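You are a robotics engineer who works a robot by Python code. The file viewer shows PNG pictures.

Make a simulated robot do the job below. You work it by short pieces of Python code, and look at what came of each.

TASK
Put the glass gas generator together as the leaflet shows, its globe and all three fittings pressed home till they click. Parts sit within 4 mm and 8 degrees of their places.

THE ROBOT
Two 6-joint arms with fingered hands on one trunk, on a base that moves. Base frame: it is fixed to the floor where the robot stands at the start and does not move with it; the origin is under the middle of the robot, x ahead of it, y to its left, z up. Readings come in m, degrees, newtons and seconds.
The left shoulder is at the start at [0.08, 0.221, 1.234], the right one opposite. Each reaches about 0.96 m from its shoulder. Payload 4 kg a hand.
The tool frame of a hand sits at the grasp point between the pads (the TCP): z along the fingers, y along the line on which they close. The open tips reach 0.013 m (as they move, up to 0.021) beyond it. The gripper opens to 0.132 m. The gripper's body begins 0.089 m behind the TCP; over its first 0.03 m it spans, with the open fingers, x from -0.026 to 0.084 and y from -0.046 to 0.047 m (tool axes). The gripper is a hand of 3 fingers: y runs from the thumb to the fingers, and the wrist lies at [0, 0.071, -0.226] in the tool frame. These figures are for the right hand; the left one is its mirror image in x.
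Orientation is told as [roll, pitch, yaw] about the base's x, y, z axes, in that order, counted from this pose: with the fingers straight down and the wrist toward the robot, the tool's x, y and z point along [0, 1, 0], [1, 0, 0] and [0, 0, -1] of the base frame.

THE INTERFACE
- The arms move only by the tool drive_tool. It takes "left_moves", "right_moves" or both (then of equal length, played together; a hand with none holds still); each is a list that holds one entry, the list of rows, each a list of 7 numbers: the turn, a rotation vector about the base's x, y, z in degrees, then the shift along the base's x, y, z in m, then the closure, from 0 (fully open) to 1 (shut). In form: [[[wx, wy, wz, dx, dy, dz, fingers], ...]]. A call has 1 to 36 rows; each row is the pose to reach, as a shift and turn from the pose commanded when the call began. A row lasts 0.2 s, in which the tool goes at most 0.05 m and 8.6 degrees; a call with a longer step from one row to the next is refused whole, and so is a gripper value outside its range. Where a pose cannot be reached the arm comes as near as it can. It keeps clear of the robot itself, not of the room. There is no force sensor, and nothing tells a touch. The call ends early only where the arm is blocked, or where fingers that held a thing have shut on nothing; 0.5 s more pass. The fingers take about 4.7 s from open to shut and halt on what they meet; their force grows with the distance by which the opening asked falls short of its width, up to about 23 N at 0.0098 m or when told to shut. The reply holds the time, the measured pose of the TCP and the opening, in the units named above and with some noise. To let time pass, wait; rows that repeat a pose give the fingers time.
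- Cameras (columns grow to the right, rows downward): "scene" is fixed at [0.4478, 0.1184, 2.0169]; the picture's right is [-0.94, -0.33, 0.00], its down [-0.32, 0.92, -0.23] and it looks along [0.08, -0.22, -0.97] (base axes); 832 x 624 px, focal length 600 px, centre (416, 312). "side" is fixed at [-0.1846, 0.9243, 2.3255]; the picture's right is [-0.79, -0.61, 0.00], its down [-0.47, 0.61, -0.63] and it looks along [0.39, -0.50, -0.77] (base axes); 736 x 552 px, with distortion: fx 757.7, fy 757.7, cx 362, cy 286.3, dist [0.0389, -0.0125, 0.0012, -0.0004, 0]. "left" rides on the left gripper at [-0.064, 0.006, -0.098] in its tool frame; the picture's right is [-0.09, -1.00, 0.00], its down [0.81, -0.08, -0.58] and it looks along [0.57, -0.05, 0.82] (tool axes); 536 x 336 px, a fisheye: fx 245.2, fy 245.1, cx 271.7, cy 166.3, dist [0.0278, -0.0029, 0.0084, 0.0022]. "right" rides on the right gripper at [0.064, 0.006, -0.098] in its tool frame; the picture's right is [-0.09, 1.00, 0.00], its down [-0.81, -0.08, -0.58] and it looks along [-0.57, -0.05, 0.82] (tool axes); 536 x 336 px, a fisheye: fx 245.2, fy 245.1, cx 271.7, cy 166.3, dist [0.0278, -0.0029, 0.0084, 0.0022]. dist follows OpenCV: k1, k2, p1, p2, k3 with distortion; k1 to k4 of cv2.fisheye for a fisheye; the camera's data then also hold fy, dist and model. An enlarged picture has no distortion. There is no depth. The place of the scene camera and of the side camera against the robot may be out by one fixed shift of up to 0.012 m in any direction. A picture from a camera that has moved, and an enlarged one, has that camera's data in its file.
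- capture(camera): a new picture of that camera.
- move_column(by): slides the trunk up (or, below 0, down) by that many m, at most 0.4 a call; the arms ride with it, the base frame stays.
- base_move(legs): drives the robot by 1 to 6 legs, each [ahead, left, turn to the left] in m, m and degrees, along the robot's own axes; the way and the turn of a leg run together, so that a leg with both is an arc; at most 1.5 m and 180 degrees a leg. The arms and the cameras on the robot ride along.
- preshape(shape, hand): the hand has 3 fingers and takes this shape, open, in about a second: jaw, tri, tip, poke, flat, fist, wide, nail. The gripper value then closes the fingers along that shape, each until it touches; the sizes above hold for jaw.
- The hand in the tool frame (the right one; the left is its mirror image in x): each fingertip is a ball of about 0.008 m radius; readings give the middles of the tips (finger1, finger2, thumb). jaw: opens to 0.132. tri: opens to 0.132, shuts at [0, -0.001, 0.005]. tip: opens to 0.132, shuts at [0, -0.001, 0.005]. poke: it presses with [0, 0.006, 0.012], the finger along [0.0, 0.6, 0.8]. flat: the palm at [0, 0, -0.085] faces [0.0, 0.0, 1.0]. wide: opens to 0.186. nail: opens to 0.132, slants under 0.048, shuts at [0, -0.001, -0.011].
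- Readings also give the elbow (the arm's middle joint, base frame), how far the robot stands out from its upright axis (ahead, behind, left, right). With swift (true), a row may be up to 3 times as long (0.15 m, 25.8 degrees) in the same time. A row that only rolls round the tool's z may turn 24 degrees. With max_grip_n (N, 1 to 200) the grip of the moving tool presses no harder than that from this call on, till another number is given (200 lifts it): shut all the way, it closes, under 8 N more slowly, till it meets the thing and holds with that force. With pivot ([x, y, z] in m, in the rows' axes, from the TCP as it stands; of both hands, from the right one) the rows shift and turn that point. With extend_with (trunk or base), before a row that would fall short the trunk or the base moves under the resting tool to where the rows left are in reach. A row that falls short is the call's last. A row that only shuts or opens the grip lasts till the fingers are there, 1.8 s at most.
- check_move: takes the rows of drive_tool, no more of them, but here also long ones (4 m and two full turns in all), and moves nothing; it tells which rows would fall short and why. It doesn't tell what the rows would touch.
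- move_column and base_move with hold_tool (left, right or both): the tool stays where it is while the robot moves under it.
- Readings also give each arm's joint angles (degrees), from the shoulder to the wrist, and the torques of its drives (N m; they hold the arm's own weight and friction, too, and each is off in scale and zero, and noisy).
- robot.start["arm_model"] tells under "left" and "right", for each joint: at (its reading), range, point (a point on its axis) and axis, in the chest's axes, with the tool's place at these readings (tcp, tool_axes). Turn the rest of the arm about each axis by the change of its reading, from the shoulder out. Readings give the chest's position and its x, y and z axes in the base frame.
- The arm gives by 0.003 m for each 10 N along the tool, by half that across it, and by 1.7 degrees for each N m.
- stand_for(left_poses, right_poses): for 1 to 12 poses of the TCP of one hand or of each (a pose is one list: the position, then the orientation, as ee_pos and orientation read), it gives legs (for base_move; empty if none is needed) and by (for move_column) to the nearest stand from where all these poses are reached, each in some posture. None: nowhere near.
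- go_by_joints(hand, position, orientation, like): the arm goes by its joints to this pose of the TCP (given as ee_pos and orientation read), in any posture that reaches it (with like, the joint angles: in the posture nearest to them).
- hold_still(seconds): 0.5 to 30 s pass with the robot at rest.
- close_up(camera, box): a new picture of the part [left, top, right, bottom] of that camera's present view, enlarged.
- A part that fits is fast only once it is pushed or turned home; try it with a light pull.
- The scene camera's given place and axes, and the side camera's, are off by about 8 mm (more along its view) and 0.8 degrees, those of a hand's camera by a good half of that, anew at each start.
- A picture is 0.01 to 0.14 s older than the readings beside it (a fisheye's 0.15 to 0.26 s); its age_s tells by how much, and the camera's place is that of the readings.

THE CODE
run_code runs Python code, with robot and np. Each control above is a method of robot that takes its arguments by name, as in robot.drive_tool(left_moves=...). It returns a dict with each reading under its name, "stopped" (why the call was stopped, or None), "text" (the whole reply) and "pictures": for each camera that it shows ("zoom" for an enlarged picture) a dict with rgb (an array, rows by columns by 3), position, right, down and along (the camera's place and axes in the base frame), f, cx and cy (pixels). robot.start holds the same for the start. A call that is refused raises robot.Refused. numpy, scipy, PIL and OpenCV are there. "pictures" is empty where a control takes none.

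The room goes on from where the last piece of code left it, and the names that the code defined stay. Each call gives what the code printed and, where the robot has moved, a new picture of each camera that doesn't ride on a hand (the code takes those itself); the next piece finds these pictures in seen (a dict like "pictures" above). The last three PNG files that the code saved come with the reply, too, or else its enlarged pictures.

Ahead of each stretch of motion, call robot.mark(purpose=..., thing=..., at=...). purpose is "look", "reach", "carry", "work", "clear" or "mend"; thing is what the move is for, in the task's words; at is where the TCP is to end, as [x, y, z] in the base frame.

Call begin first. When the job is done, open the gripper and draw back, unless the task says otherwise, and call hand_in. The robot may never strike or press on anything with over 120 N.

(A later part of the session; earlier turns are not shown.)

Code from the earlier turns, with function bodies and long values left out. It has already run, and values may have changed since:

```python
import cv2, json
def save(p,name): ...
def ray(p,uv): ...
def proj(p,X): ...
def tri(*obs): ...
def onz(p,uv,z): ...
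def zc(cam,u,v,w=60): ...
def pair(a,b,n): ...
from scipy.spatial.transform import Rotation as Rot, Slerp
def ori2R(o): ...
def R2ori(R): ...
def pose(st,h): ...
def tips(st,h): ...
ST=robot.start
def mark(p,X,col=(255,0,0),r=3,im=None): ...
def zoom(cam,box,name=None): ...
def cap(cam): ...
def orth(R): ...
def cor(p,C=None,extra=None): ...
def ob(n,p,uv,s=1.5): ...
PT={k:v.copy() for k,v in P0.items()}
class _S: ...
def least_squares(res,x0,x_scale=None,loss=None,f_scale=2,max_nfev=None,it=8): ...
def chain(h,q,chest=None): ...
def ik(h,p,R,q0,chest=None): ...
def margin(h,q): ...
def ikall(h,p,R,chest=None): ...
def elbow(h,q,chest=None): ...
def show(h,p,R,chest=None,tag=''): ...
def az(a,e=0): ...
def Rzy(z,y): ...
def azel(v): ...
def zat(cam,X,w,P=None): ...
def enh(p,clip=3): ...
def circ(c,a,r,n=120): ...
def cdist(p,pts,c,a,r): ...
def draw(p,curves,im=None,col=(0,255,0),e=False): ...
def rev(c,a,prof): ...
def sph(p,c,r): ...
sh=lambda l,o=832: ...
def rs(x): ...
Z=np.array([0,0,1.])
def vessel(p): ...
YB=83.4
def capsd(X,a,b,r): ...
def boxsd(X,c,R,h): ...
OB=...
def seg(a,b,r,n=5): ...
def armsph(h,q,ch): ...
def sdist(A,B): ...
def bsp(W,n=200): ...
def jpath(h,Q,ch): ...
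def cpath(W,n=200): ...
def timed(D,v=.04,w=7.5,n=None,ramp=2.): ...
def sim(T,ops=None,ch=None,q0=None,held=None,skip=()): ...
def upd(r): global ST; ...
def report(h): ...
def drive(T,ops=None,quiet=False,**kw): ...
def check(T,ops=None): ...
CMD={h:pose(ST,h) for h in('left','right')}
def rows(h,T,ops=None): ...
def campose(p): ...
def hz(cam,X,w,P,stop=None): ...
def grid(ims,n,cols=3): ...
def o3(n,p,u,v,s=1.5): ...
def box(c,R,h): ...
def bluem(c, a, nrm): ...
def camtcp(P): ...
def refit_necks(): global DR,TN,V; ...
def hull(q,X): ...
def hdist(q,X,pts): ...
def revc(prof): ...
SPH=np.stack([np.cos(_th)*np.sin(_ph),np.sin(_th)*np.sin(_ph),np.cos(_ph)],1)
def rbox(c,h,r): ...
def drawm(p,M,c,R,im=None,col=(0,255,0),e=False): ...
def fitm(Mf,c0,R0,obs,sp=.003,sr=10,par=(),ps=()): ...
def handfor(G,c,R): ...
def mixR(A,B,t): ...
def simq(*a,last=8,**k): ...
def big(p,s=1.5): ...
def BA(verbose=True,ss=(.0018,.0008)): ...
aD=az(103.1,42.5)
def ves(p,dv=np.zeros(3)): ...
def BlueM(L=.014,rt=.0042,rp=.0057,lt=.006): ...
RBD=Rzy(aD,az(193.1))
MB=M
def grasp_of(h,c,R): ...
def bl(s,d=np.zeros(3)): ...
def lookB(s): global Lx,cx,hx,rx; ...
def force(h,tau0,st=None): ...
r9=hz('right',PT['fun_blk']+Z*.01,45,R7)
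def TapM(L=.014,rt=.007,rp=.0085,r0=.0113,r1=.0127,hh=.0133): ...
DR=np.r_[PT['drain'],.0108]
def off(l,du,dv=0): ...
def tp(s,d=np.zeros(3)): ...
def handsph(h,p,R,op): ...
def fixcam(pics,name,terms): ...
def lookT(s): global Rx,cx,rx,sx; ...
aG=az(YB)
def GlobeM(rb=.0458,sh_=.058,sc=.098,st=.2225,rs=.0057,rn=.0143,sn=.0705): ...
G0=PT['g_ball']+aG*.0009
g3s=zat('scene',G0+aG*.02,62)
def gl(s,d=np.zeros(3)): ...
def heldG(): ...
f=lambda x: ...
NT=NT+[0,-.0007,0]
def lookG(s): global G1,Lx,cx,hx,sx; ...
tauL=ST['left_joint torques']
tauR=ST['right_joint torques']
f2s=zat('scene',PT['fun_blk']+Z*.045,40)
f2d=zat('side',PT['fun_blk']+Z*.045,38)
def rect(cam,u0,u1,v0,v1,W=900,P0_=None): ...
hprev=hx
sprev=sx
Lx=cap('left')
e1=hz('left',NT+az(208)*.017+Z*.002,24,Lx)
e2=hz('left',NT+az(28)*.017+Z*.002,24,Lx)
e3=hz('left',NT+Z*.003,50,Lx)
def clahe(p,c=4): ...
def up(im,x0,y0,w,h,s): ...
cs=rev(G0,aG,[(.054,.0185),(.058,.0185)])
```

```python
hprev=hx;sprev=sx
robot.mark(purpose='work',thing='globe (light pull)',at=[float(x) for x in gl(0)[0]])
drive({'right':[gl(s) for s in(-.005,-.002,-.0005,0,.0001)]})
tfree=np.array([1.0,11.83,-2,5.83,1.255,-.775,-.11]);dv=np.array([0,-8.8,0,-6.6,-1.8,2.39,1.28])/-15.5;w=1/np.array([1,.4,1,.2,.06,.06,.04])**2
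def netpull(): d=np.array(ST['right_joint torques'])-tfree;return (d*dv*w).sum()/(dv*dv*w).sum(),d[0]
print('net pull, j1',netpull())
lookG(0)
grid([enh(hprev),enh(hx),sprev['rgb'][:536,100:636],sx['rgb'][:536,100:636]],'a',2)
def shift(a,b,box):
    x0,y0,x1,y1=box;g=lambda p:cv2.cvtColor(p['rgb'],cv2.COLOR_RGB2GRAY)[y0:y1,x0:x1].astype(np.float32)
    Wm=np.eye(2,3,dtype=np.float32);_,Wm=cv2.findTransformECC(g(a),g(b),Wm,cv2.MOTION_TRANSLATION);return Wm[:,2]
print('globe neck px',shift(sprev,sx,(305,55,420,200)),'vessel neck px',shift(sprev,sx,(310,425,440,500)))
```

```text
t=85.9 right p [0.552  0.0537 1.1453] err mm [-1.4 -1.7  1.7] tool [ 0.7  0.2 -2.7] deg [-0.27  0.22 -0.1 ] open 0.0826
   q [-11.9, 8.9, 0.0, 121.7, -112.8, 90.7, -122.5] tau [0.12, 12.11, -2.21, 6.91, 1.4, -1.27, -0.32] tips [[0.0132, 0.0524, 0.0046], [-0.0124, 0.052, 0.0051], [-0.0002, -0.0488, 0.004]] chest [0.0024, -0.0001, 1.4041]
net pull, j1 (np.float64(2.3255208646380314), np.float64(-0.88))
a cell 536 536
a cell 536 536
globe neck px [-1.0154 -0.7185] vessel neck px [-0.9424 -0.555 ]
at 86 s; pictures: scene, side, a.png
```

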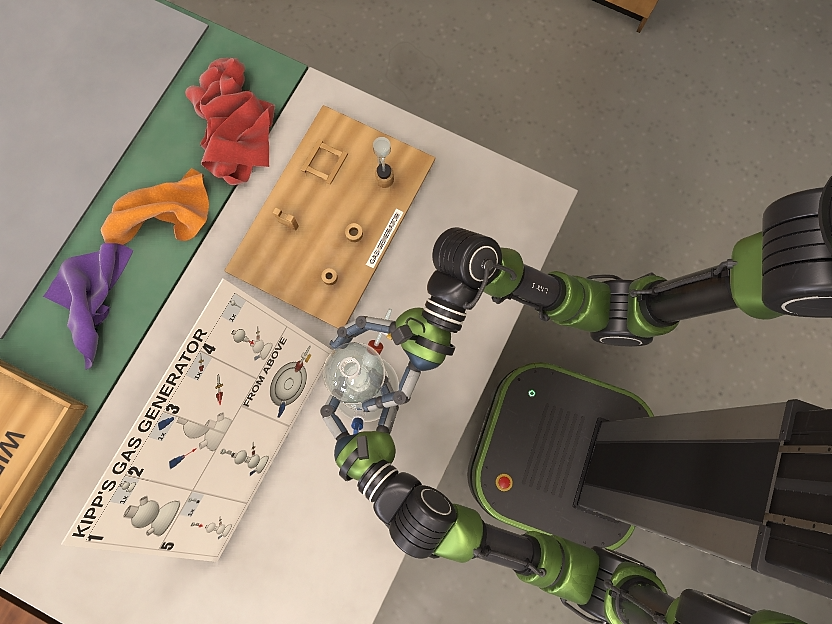

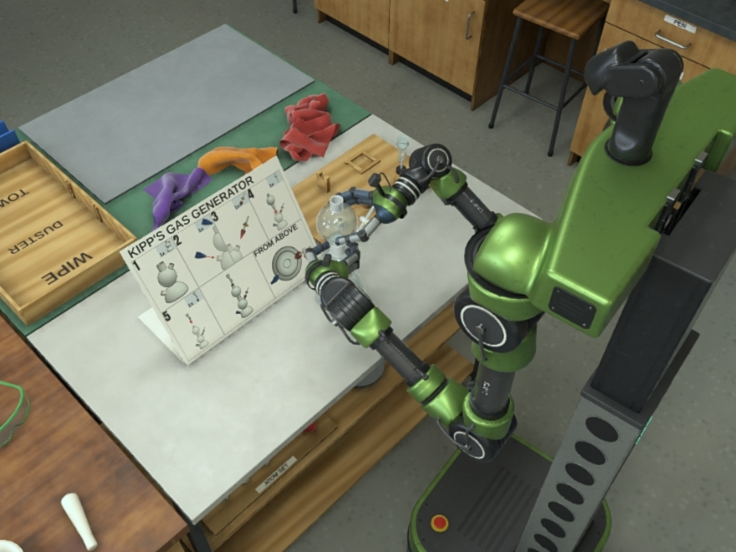

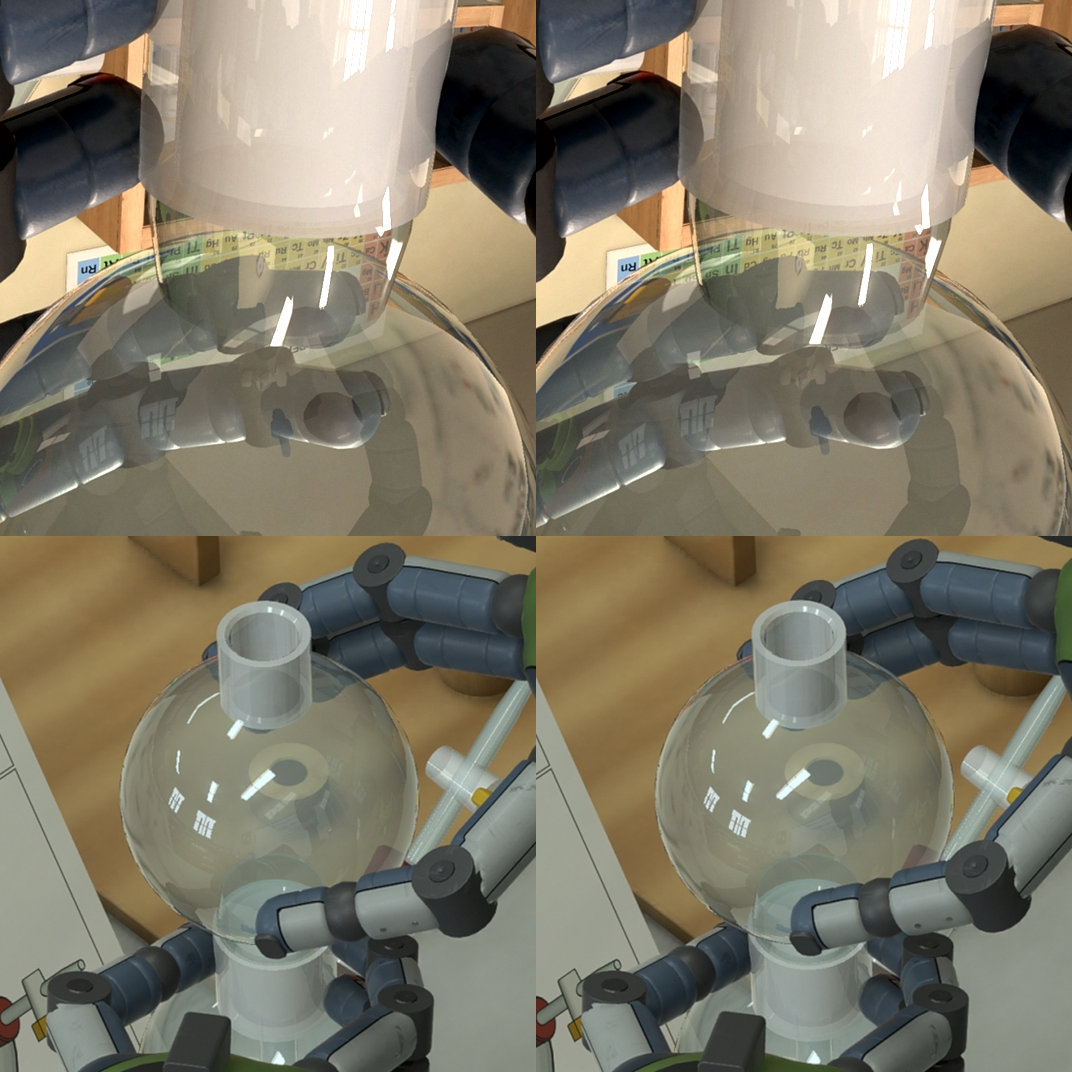

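```python
def capsule(a,b,r): return np.vstack([np.array(a)+SPH*r,np.array(b)+SPH*r])
def FunM(L=.013,lx=.0145,ly=.011):
    return {'cap':revc([(0,.013),(.0132,.0143)]),'rim':revc([(.0132,.0143)]),'plug':revc([(0,.0098),(-L+.006,.0098),(-L,.0087)]),'top':revc([(.1138,.0155)]),'cup':revc([(.109,.0137),(.098,.0162),(.087,.0115),(.08,.004)]),
      't1':capsule([0,0,.0132],[0,0,.055],.003),'t2':capsule([lx,0,.036],[lx,0,.055],.003),'t3':capsule([0,-ly,.032],[0,-ly,.066],.003)}
MF=FunM();RF0=Rzy(Z,az(YB+90));print(RF0[:,0])
MF=FunM(lx=-.0145)
Xt=tri((cor(f2s),(412,175)),(cor(f2d),(1208-832,128)));Xb=tri((cor(f2s),(436,438)),(cor(f2d),(1193-832,410)));print(Xt,Xb)
F0=np.r_[onz(cor(f2s),(436,438),PT['fun_blk'][2])[:2],PT['fun_blk'][2]-.0132];print(F0,onz(cor(f2s),(412,175),PT['fun_top'][2]))
F00=PT['fun_blk']-Z*.0132
grid([drawm(f2s,MF,F0,RF0)[50:586,150:686],drawm(f2d,MF,F0,RF0)[:536,100:636],drawm(r9,MF,F00,RF0)],'a')
ch=np.array(ST['chest position']);GT_=NT+Z*(.0567+.0700)
for ya in(-115,-130,-145):
    show('right',F0+Z*.11,Rzy(-Z,az(ya)),ch,f'pick{ya}')
    show('right',F0+Z*.17,Rzy(-Z,az(ya)),ch,f'pre{ya}')
    show('right',GT_+Z*.14,Rzy(-Z,az(ya)),ch+Z*.175,f'place{ya}')
```

```text
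[ 0.1149  0.9934 -0.    ]
(array([ 0.6656, -0.3493,  1.0517]), [8.462791818543116e-05, 8.462791818534881e-05]) (array([ 0.6651, -0.3484,  0.9525]), [5.2190505172836526e-05, 5.219050517248764e-05])
[ 0.6652 -0.3487  0.9388] [ 0.6653 -0.3489  1.0526]
a cell 536 536
pick-115 [  19.   40.    0.   79.   42. -108.  114.] m 7 elbow [ 0.34 -0.31  1.14]
pick-115 [  19.   40.    0.   79. -138.  108.  -66.] m 7 elbow [ 0.34 -0.31  1.14]
pre-115 [  19.   44.    0.   82.   44. -114.  119.] m 1 elbow [ 0.35 -0.32  1.16]
pre-115 [  19.   44.    0.   82. -136.  114.  -61.] m 1 elbow [ 0.35 -0.32  1.16]
place-115 [ -25.   40.    0.  106. -154.  111.  -22.] m 4 elbow [ 0.32 -0.11  1.32]
place-115 [ -25.   40.    0.  106.   26. -111.  158.] m 4 elbow [ 0.32 -0.11  1.32]
pick-130 [  19.   37.    0.   84.   38. -101.  126.] m 14 elbow [ 0.32 -0.3   1.13]
pick-130 [  19.   37.    0.   84. -142.  101.  -54.] m 14 elbow [ 0.32 -0.3   1.13]
pre-130 [  19.   42.    0.   87.   39. -107.  130.] m 8 elbow [ 0.34 -0.31  1.15]
pre-130 [  19.   42.    0.   87. -141.  107.  -50.] m 8 elbow [ 0.34 -0.31  1.15]
place-130 [ -27.   39.    0.  108. -165.  109.  -13.] m -1 elbow [ 0.32 -0.1   1.31]
place-130 [ -27.   39.    0.  108.   15. -109.  167.] m 5 elbow [ 0.32 -0.1   1.31]
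pick-145 [  18.   35.    0.   88. -149.   95.  -42.] m 15 elbow [ 0.31 -0.3   1.12]
pick-145 [ 18.  35.   0.  88.  31. -95. 138.] m 20 elbow [ 0.31 -0.3   1.12]
pre-145 [  18.   40.    0.   91. -149.  102.  -38.] m 13 elbow [ 0.34 -0.3   1.14]
pre-145 [  18.   40.    0.   91.   31. -102.  142.] m 13 elbow [ 0.34 -0.3   1.14]
place-145 [ -29.   39.    0.  109.    4. -108.  177.] m -5 elbow [ 0.31 -0.09  1.31]
place-145 [ -29.   39.    0.  109. -176.  108.   -3.] m -12 elbow [ 0.31 -0.09  1.31]
at 86 s; pictures: a.png
```

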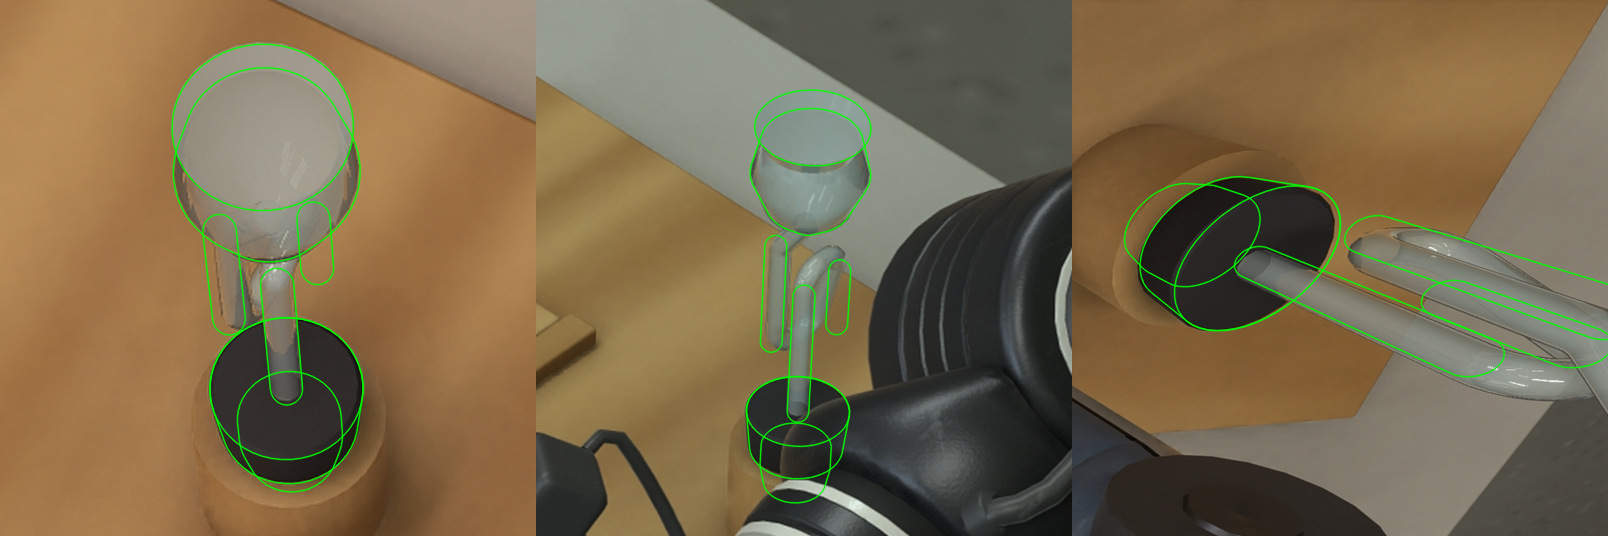

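```python
def FunM(L=.013):
    return {'cap':revc([(0,.013),(.0132,.0142)]),'rim':revc([(.0132,.0142)]),'plug':revc([(0,.0098),(-L+.006,.0098),(-L,.0087)]),'top':revc([(.1136,.0155)]),'cup':revc([(.109,.0137),(.098,.0162),(.087,.0115),(.08,.004)]),
      't1':capsule([0,0,.0132],[0,0,.055],.0028),'t3':capsule([0,-.0105,.032],[0,-.0105,.066],.0028)}
MF=FunM();GC=NT+Z*.0567
OB['globe']=lambda X:np.minimum(capsd(X,GC,GC,.046),capsd(X,NT,GC+Z*.063,.017))
RR7=Rzy(-Z,az(-122));OFFR=np.array([-.0012,-.0016,.0014])
pR7=np.array([.6653,-.3489,1.0485])-RR7[:,1]*.002-OFFR
pn,Rn=gl(-.003)
W=[(pn,Rn),(pn-Rn[:,2]*.06,Rn),(pn-Rn[:,2]*.115+[.01,-.02,0],mixR(Rn,RR7,.08)),([.58,-.22,1.16],mixR(Rn,RR7,.6)),(pR7+[-.008,.01,.075],mixR(Rn,RR7,.96)),(pR7+Z*.04,RR7),(pR7,RR7)]
TR=timed(cpath(W),v=.035,w=8,ramp=4);n=len(TR)
p0,R0_=CMD['left']
TL=timed(cpath([CMD['left'],(p0-R0_[:,2]*.10,R0_)]),n=8,ramp=2.5);TL=TL+[TL[-1]]*(n-8)
T={'left':TL,'right':TR}
ops={'left':[.06]*n,'right':np.r_[[.107]*4,np.maximum(.05,.107-.005*np.arange(1,n-3))]}
q=sim(T,ops);check(T,ops)
ch2=ch+Z*.18
for th in(0,3,5):
    Rr=Rot.from_rotvec(RR7[:,0]*np.radians(-th)).as_matrix()@RR7;print(Rr[:,2]@RR7[:,1])
    for s in(.025,0): show('right',GT_+Z*(.11+s),Rr,ch2,f'place {th} {s}')
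```

```text
0 l [0.551 0.062 1.072] [   0   -8  124   29  -44 -128] m23 vessel 6 | r [0.551 0.053 1.142] [ -12    9  121 -113   90 -123] m25 globe 5 | arms 20
 1 l [0.546 0.071 1.075] [   1   -9  125   31  -45 -130] m22 vessel 10 | r [0.542 0.044 1.147] [ -11    8  123 -112   92 -122] m23 globe 7 | arms 24
 2 l [0.538 0.086 1.08 ] [   4  -10  127   34  -47 -132] m20 globe 15 | r [0.53  0.029 1.155] [  -9    7  127 -111   94 -120] m20 globe 14 | arms 33
 3 l [0.53  0.101 1.086] [   7  -10  128   37  -50 -135] m19 globe 20 | r [0.515 0.005 1.165] [  -6    5  131 -109   96 -116] m16 globe 26 | arms 55
 4 l [0.522 0.116 1.092] [  11  -11  130   39  -52 -137] m17 globe 28 | r [ 0.507 -0.027  1.173] [  -1    5  135 -108   99 -109] m12 tap 32 | arms 84
 5 l [0.514 0.131 1.097] [  14  -11  131   42  -55 -139] m16 globe 39 | r [ 0.511 -0.061  1.175] [   3    7  136 -108  102 -101] m11 globe 49 | arms 120
 6 l [0.51 0.14 1.1 ] [  16  -11  132   44  -56 -140] m15 globe 47 | r [ 0.52  -0.092  1.174] [   6    9  136 -108  104  -93] m11 globe 62 | arms 154
 7 l [0.508 0.143 1.101] [  17  -11  132   44  -57 -140] m15 globe 49 | r [ 0.532 -0.12   1.172] [   8   12  134 -110  105  -87] m10 tap 56 | arms 186
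 8 l [0.508 0.143 1.101] [  17  -11  132   44  -57 -140] m15 globe 49 | r [ 0.545 -0.148  1.169] [  11   16  132 -111  107  -80] m8 tap 60 | arms 216
 9 l [0.508 0.143 1.101] [  17  -11  132   44  -57 -140] m15 globe 49 | r [ 0.559 -0.175  1.164] [  12   19  129 -114  109  -75] m6 tap 78 | arms 247
10 l [0.508 0.143 1.101] [  17  -11  132   44  -57 -140] m15 globe 49 | r [ 0.574 -0.202  1.159] [  14   22  124 -116  110  -70] m5 tap 103 | arms 279
11 l [0.508 0.143 1.101] [  17  -11  132   44  -57 -140] m15 globe 49 | r [ 0.589 -0.229  1.153] [  15   26  119 -120  112  -66] m3 table 113 | arms 309
12 l [0.508 0.143 1.101] [  17  -11  132   44  -57 -140] m15 globe 49 | r [ 0.606 -0.255  1.147] [  16   29  114 -123  112  -63] m3 funnel 95 | arms 339
13 l [0.508 0.143 1.101] [  17  -11  132   44  -57 -140] m15 globe 49 | r [ 0.622 -0.281  1.138] [  17   33  107 -127  113  -60] m2 funnel 74 | arms 342
14 l [0.508 0.143 1.101] [  17  -11  132   44  -57 -140] m15 globe 49 | r [ 0.639 -0.306  1.127] [  18   37   99 -131  112  -58] m3 funnel 55 | arms 342
15 l [0.508 0.143 1.101] [  17  -11  132   44  -57 -140] m15 globe 49 | r [ 0.656 -0.33   1.11 ] [  18   40   90 -136  111  -57] m4 funnel 36 | arms 342
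16 l [0.508 0.143 1.101] [  17  -11  132   44  -57 -140] m15 globe 49 | r [ 0.665 -0.343  1.085] [  18   41   84 -138  108  -58] m7 funnel 18 | arms 342
17 l [0.508 0.143 1.101] [  17  -11  132   44  -57 -140] m15 globe 49 | r [ 0.667 -0.345  1.064] [  19   40   82 -139  106  -59] m9 funnel 6 | arms 342
18 l [0.508 0.143 1.101] [  17  -11  132   44  -57 -140] m15 globe 49 | r [ 0.668 -0.346  1.051] [  19   39   81 -140  105  -60] m10 funnel 3 | arms 342
19 l [0.508 0.143 1.101] [  17  -11  132   44  -57 -140] m15 globe 49 | r [ 0.668 -0.346  1.047] [  19   39   81 -140  105  -61] m10 funnel 3 | arms 342
every row is in reach
left fingertips at the last pose, as now bent (base frame): [[0.487, 0.132, 1.09], [0.489, 0.125, 1.113], [0.53, 0.153, 1.102]]
right fingertips at the last pose, as now bent (base frame): [[0.649, -0.397, 1.044], [0.628, -0.385, 1.043], [0.692, -0.305, 1.044]]
0.0
place 0 0.025 [ -26.   38.    0.  107. -159.  109.  -18.] m 5 elbow [ 0.32 -0.11  1.31]
place 0 0.025 [ -26.   38.    0.  107.   21. -109.  162.] m 6 elbow [ 0.32 -0.11  1.31]
place 0 0 [ -26.   35.    0.  107. -159.  106.  -20.] m 5 elbow [ 0.3  -0.11  1.3 ]
place 0 0 [ -26.   35.    0.  107.   21. -106.  160.] m 9 elbow [ 0.3  -0.11  1.3 ]
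0.05233595624294382
place 3 0.025 [ -27.   40.    0.  105. -161.  111.  -19.] m 3 elbow [ 0.32 -0.1   1.32]
place 3 0.025 [ -27.   40.    0.  105.   19. -111.  161.] m 4 elbow [ 0.32 -0.1   1.32]
place 3 0 [ -27.   37.    0.  105. -161.  108.  -20.] m 3 elbow [ 0.31 -0.11  1.31]
place 3 0 [ -27.   37.    0.  105.   19. -108.  160.] m 7 elbow [ 0.31 -0.11  1.31]
0.08715574274765817
place 5 0.025 [ -27.   41.    0.  103. -162.  112.  -19.] m 2 elbow [ 0.32 -0.1   1.32]
place 5 0.025 [ -27.   41.    0.  103.   18. -112.  161.] m 3 elbow [ 0.32 -0.1   1.32]
place 5 0 [ -27.   38.    0.  103. -162.  109.  -20.] m 2 elbow [ 0.31 -0.1   1.31]
place 5 0 [ -27.   38.    0.  103.   18. -109.  160.] m 6 elbow [ 0.31 -0.1   1.31]
at 86 s; pictures: scene, side
```

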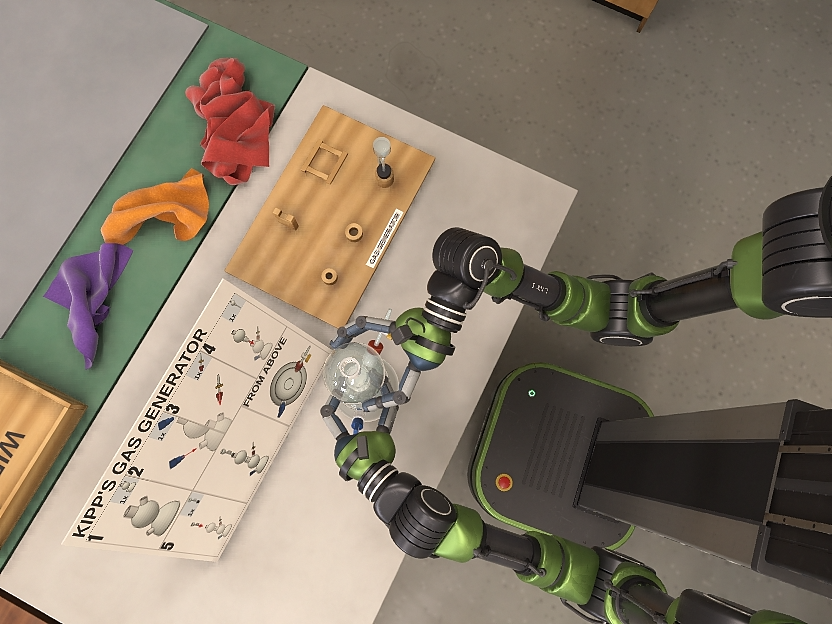

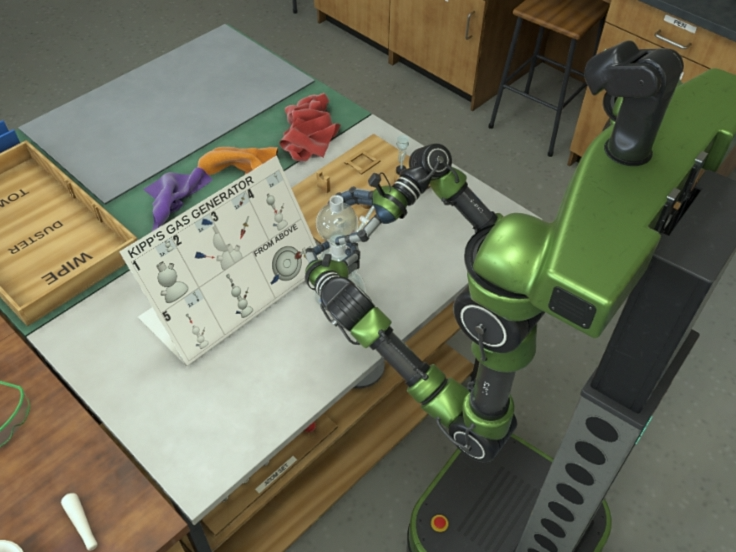

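```python
robot.mark(purpose='clear',thing='globe',at=[float(x) for x in pn])
drive({'left':[CMD['left']]*3,'right':[(pn,Rn)]*3},{'left':[.034,.056,.058],'right':[.068,.068,.105]})
robot.mark(purpose='reach',thing='safety funnel',at=[float(x) for x in pR7])
ops['right']=np.maximum(ops['right'],.052)
drive(T,ops)
R14=cap('right');L14=cap('left');tr14=tips(ST,'right');print(camtcp(R14))
p,R=pose(ST,'right');Ft=F0+Z*.1136;print('top in tool',R.T@(Ft-p),R.T@(Ft-camtcp(R14)))
r20=hz('right',Ft-Z*.02,85,R14);s20=zat('side',Ft-Z*.02,34);c20=zat('scene',Ft-Z*.02,45)
grid([mark(cor(r20),tr14,im=drawm(r20,MF,F0,RF0)),mark(cor(s20),tr14,im=drawm(s20,MF,F0,RF0))[:536,100:636],mark(cor(c20),tr14,im=drawm(c20,MF,F0,RF0))[50:586,150:686]],'a')
dV=np.array([0,-.0005,0])
cb=zat('scene',DR[:3]+aD*.012,28);sb=zat('side',DR[:3]+aD*.012,24);hb=hz('left',DR[:3]+aD*.012,40,L14)
Mb={k:MB[k] for k in('tab','cap')}
grid([drawm(cb,Mb,DR[:3]+dV,RBD)[50:586,150:686],drawm(sb,Mb,DR[:3]+dV,RBD)[:536,100:636],hb],'b')
save(L14,'c.png')
```

```text
t=88.3 left p [0.552  0.0601 1.0728] err mm [-0.8  1.   2.3] tool [ 1.8  0.2 -1.9] deg [ 0.13  0.18 -0.2 ] open 0.0578
   q [-0.8, -8.2, 0.0, 124.2, 28.4, -44.3, -127.8] tau [-0.2, 7.23, -0.21, 7.52, 0.38, 0.88, 0.16] tips [[-0.0122, 0.0368, 0.0045], [0.0119, 0.0368, 0.0047], [-0.0002, -0.0382, 0.0036]] chest [0.0022, -0.0, 1.4042]
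t=88.3 right p [0.5532 0.0538 1.141 ] err mm [-0.2 -1.6  0.5] tool [-0.   1.  -1.4] deg [-0.06  0.15 -0.1 ] open 0.1042
   q [-11.9, 8.7, 0.0, 121.4, -112.6, 90.4, -123.0] tau [1.32, 10.39, -1.75, 5.03, 0.85, -0.49, -0.06] tips [[0.0122, 0.0609, 0.0045], [-0.0122, 0.0613, 0.0053], [0.0001, -0.0613, 0.004]] chest [0.0022, -0.0, 1.4042]
t=93.5 left p [0.5058 0.1434 1.1031] err mm [-2.3  0.3  1.7] tool [ 1.2  1.9 -1.8] deg [ 0.13  0.18 -0.2 ] open 0.0596
   q [17.0, -11.6, 0.0, 132.9, 44.7, -57.8, -140.0] tau [0.1, 5.9, -0.23, 7.45, 0.63, 0.67, 0.12] tips [[-0.0127, 0.0378, 0.0062], [0.012, 0.0386, 0.0048], [0.0002, -0.039, 0.0037]] chest [0.0037, -0.001, 1.4036]
t=93.5 right p [ 0.6659 -0.3484  1.049 ] err mm [-1.7 -2.8  1.9] tool [ 0.1  3.3 -1.9] deg [ 0.17 -0.11  0.1 ] open 0.0512
   q [18.9, 38.5, 0.0, 82.2, -139.4, 105.3, -60.5] tau [1.29, 19.14, -2.01, 5.07, 0.56, -0.12, 0.12] tips [[0.0117, 0.0338, 0.0054], [-0.0123, 0.0337, 0.0053], [-0.0003, -0.0348, 0.0033]] chest [0.0037, -0.001, 1.4036]
[ 0.6649 -0.3484  1.0497]
top in tool [-0.0005  0.0006 -0.0034] [ 0.0004  0.0001 -0.0027]
a cell 536 536
Traceback (most recent call last):
  File "code68", line 12, in <module>
    cb=zat('scene',DR[:3]+aD*.012,28);sb=zat('side',DR[:3]+aD*.012,24);hb=hz('left',DR[:3]+aD*.012,40,L14)
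                                                                          ~~^^^^^^^^^^^^^^^^^^^^^^^^^^^^^^
  File "code20", line 6, in hz
    p=zoom(cam,[max(0,u[0]-w),max(0,u[1]-h),min(536,u[0]+w),min(336,u[1]+h)])
  File "code9", line 6, in zoom
    r=robot.close_up(camera=cam,box=[int(b) for b in box])
Refused: -40 is not a number from 0 to 336
at 93 s; pictures: scene, side, a.png
```

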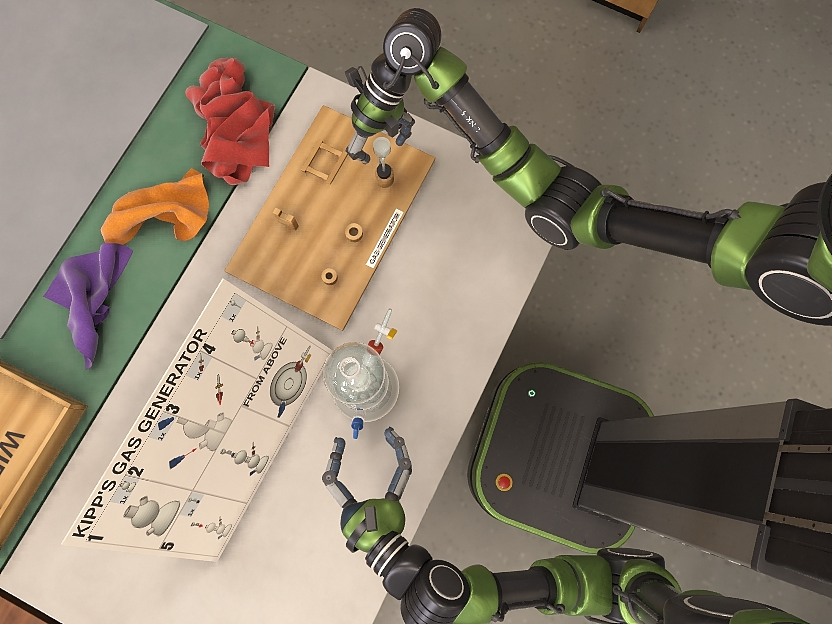

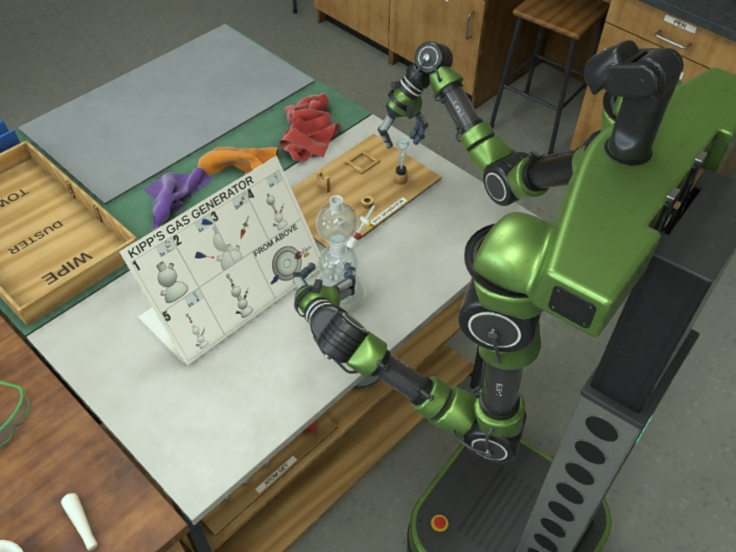

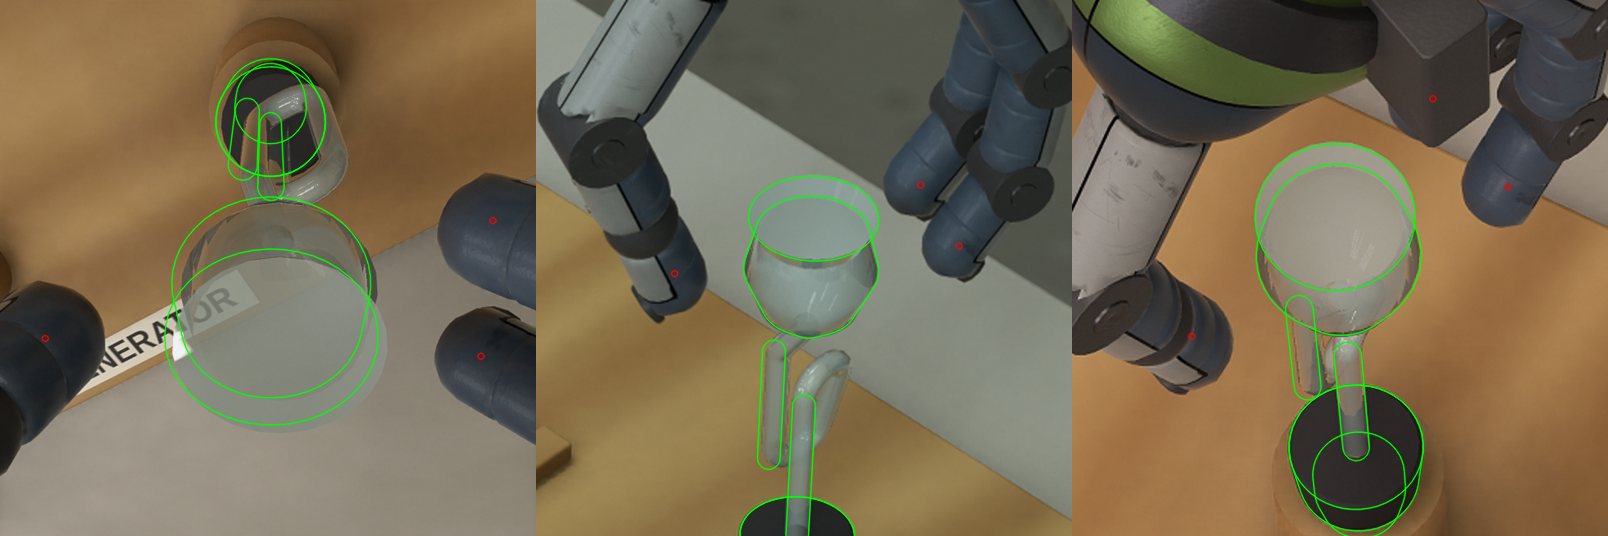

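```python
p0,R0_=CMD['right'];p1=p0-R0_[:,0]*.0009-R0_[:,1]*.0007-Z*.0005
tauR=ST['right_joint torques']
drive({'right':[(p1,R0_)]*4},{'right':[.046,.034,.026,.015]})
R15=cap('right');tr15=tips(ST,'right')
r21=hz('right',Ft-Z*.02,85,R15);s21=zat('side',Ft-Z*.05,40);c21=zat('scene',Ft-Z*.04,45)
grid([drawm(r21,MF,F0,RF0),drawm(s21,MF,F0,RF0)[:536,100:636],drawm(c21,MF,F0,RF0)[50:586,150:686]],'a')
Mb={k:MB[k] for k in('tab','cap')}
hg=hz('left',NT,70,L14)
grid([draw(cb,rev(DR[:3]+dV,aD,[(0,.0108)]),im=drawm(cb,Mb,DR[:3]+dV,RBD),col=(255,255,0))[50:586,150:686],cb['rgb'][50:586,150:686],hg],'b')
```

```text
t=96.2 right p [ 0.6665 -0.3462  1.0479] err mm [-0.7 -1.7  1.3] tool [ 0.3  1.8 -1.3] deg [ 0.08 -0.05  0.1 ] open 0.0279
   q [18.6, 38.3, 0.0, 82.4, -139.6, 105.3, -60.4] tau [1.14, 18.97, -1.9, 5.81, 0.78, -0.21, 0.1] tips [[0.0115, 0.021, 0.0038], [-0.012, 0.0198, 0.004], [-0.0004, -0.0182, 0.0021]] chest [0.0038, -0.0012, 1.4036]
a cell 536 536
b cell 536 536
at 96 s; pictures: scene, side, a.png, b.png
```

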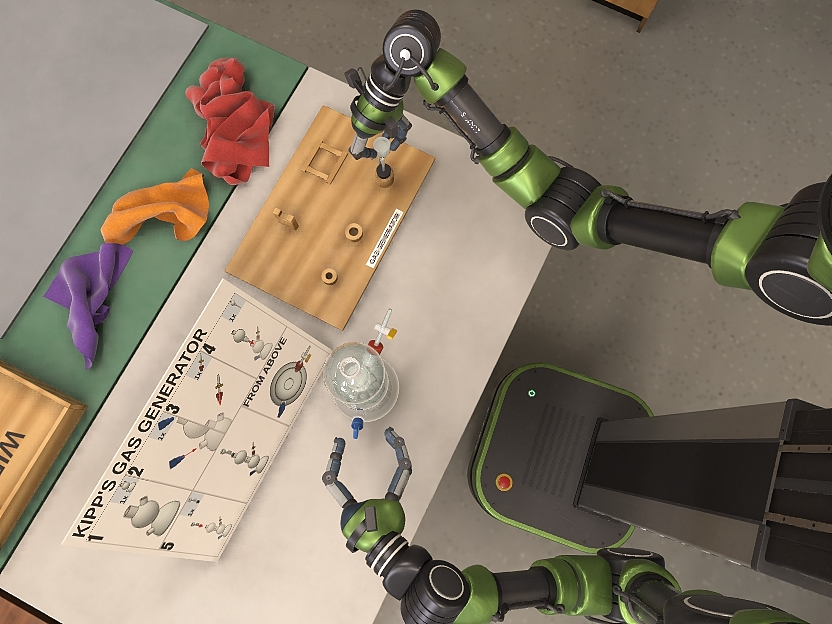

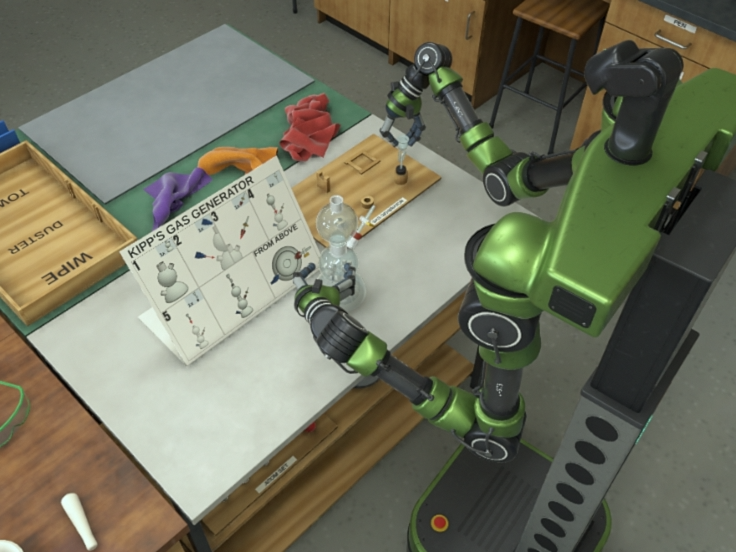

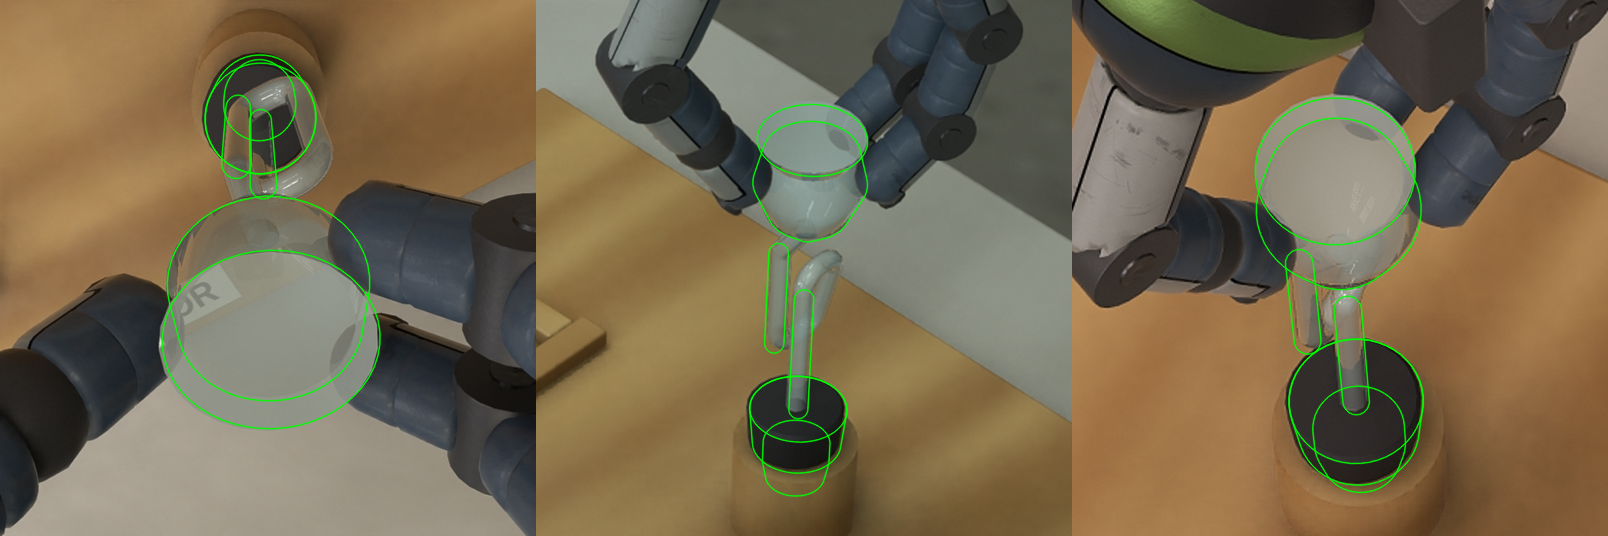

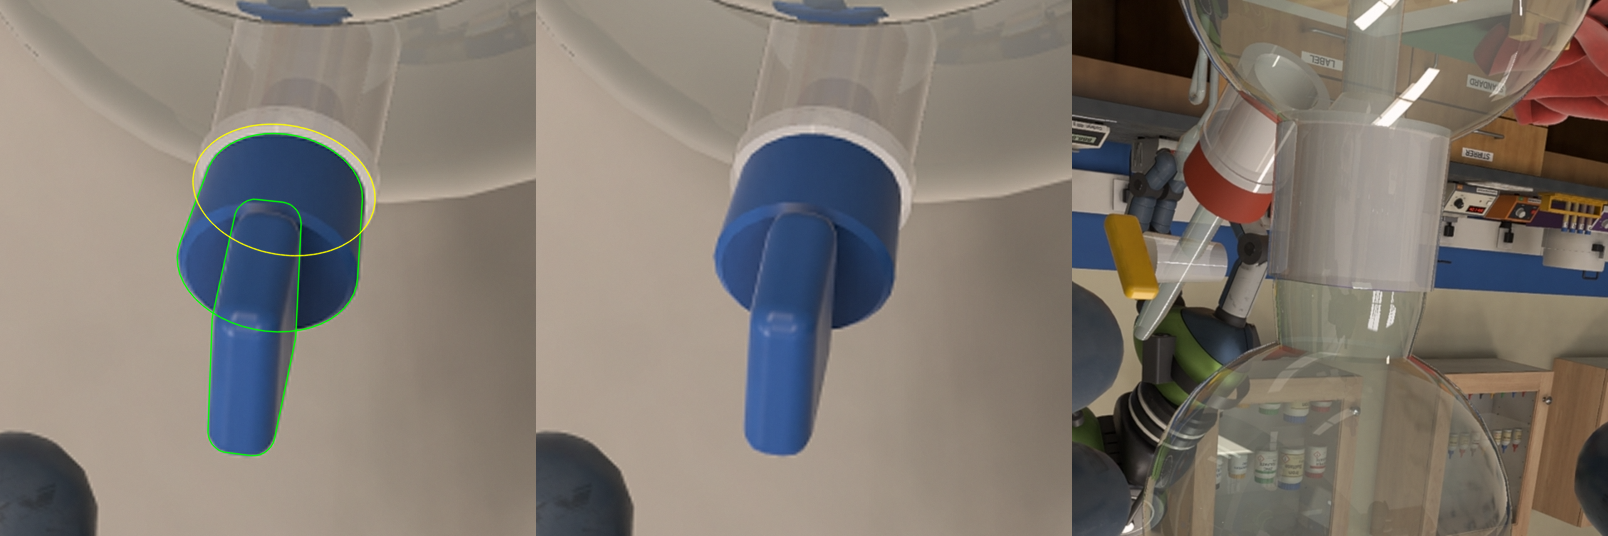

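```python
robot.mark(purpose='carry',thing='safety funnel',at=[float(x) for x in GT_+Z*.11])
zc0=ST['chest position'][2]
r=robot.move_column(by=.178);upd(r)
dz=ST['chest position'][2]-zc0;print(dz,ST['trunk travel left (down, up)'])
for h in CMD: CMD[h]=(CMD[h][0]+Z*.178,CMD[h][1]);report(h)
F1=F0+Z*.178
R16=cap('right');L16=cap('left')
r22=hz('right',F1+Z*.09,85,R16);s22=zat('side',F1+Z*.052,45);c22=zat('scene',F1+Z*.06,55)
grid([r22,s22['rgb'][:536,100:636],c22['rgb'][50:586,150:686],drawm(r22,MF,F1,RF0),drawm(s22,MF,F1,RF0)[:536,100:636],drawm(c22,MF,F1,RF0)[50:586,150:686]],'a')
h22=hz('left',GT_,35,L16);s23=zat('side',GT_,24);c23=zat('scene',GT_,26)
cc=rev(GT_,Z,[(0,.0141)])
grid([draw(h22,cc),draw(s23,cc)[:536,100:636],draw(c23,cc)[50:586,150:686]],'b')
```

```text
0.17779999999999996 [-0.835, 0.005]
t=98.8 left p [0.5055 0.1439 1.2797] err mm [-2.6  0.8  0.3] tool [-0.4  1.9 -1.9] deg [ 0.13  0.18 -0.2 ] open 0.0596
   q [17.1, -11.8, 0.0, 132.7, 44.9, -57.7, -140.3] tau [-0.41, 5.92, -0.26, 7.11, 0.52, 0.8, 0.21] tips [[-0.0127, 0.0378, 0.0062], [0.012, 0.0386, 0.0048], [0.0002, -0.039, 0.0037]] chest [0.0025, -0.0005, 1.5814]
t=98.8 right p [ 0.6664 -0.3456  1.2248] err mm [-0.8 -1.1  0.2] tool [-0.1  1.3 -0.2] deg [ 0.17 -0.11  0.1 ] open 0.0279
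   q [18.7, 38.2, 0.0, 82.4, -139.4, 105.2, -60.4] tau [0.87, 18.75, -1.81, 4.95, 0.6, -0.15, 0.11] tips [[0.0115, 0.021, 0.0038], [-0.0116, 0.0204, 0.0041], [-0.0004, -0.0182, 0.0021]] chest [0.0025, -0.0005, 1.5814]
a cell 536 536
b cell 536 536
at 99 s; pictures: scene, side, a.png, b.png
```

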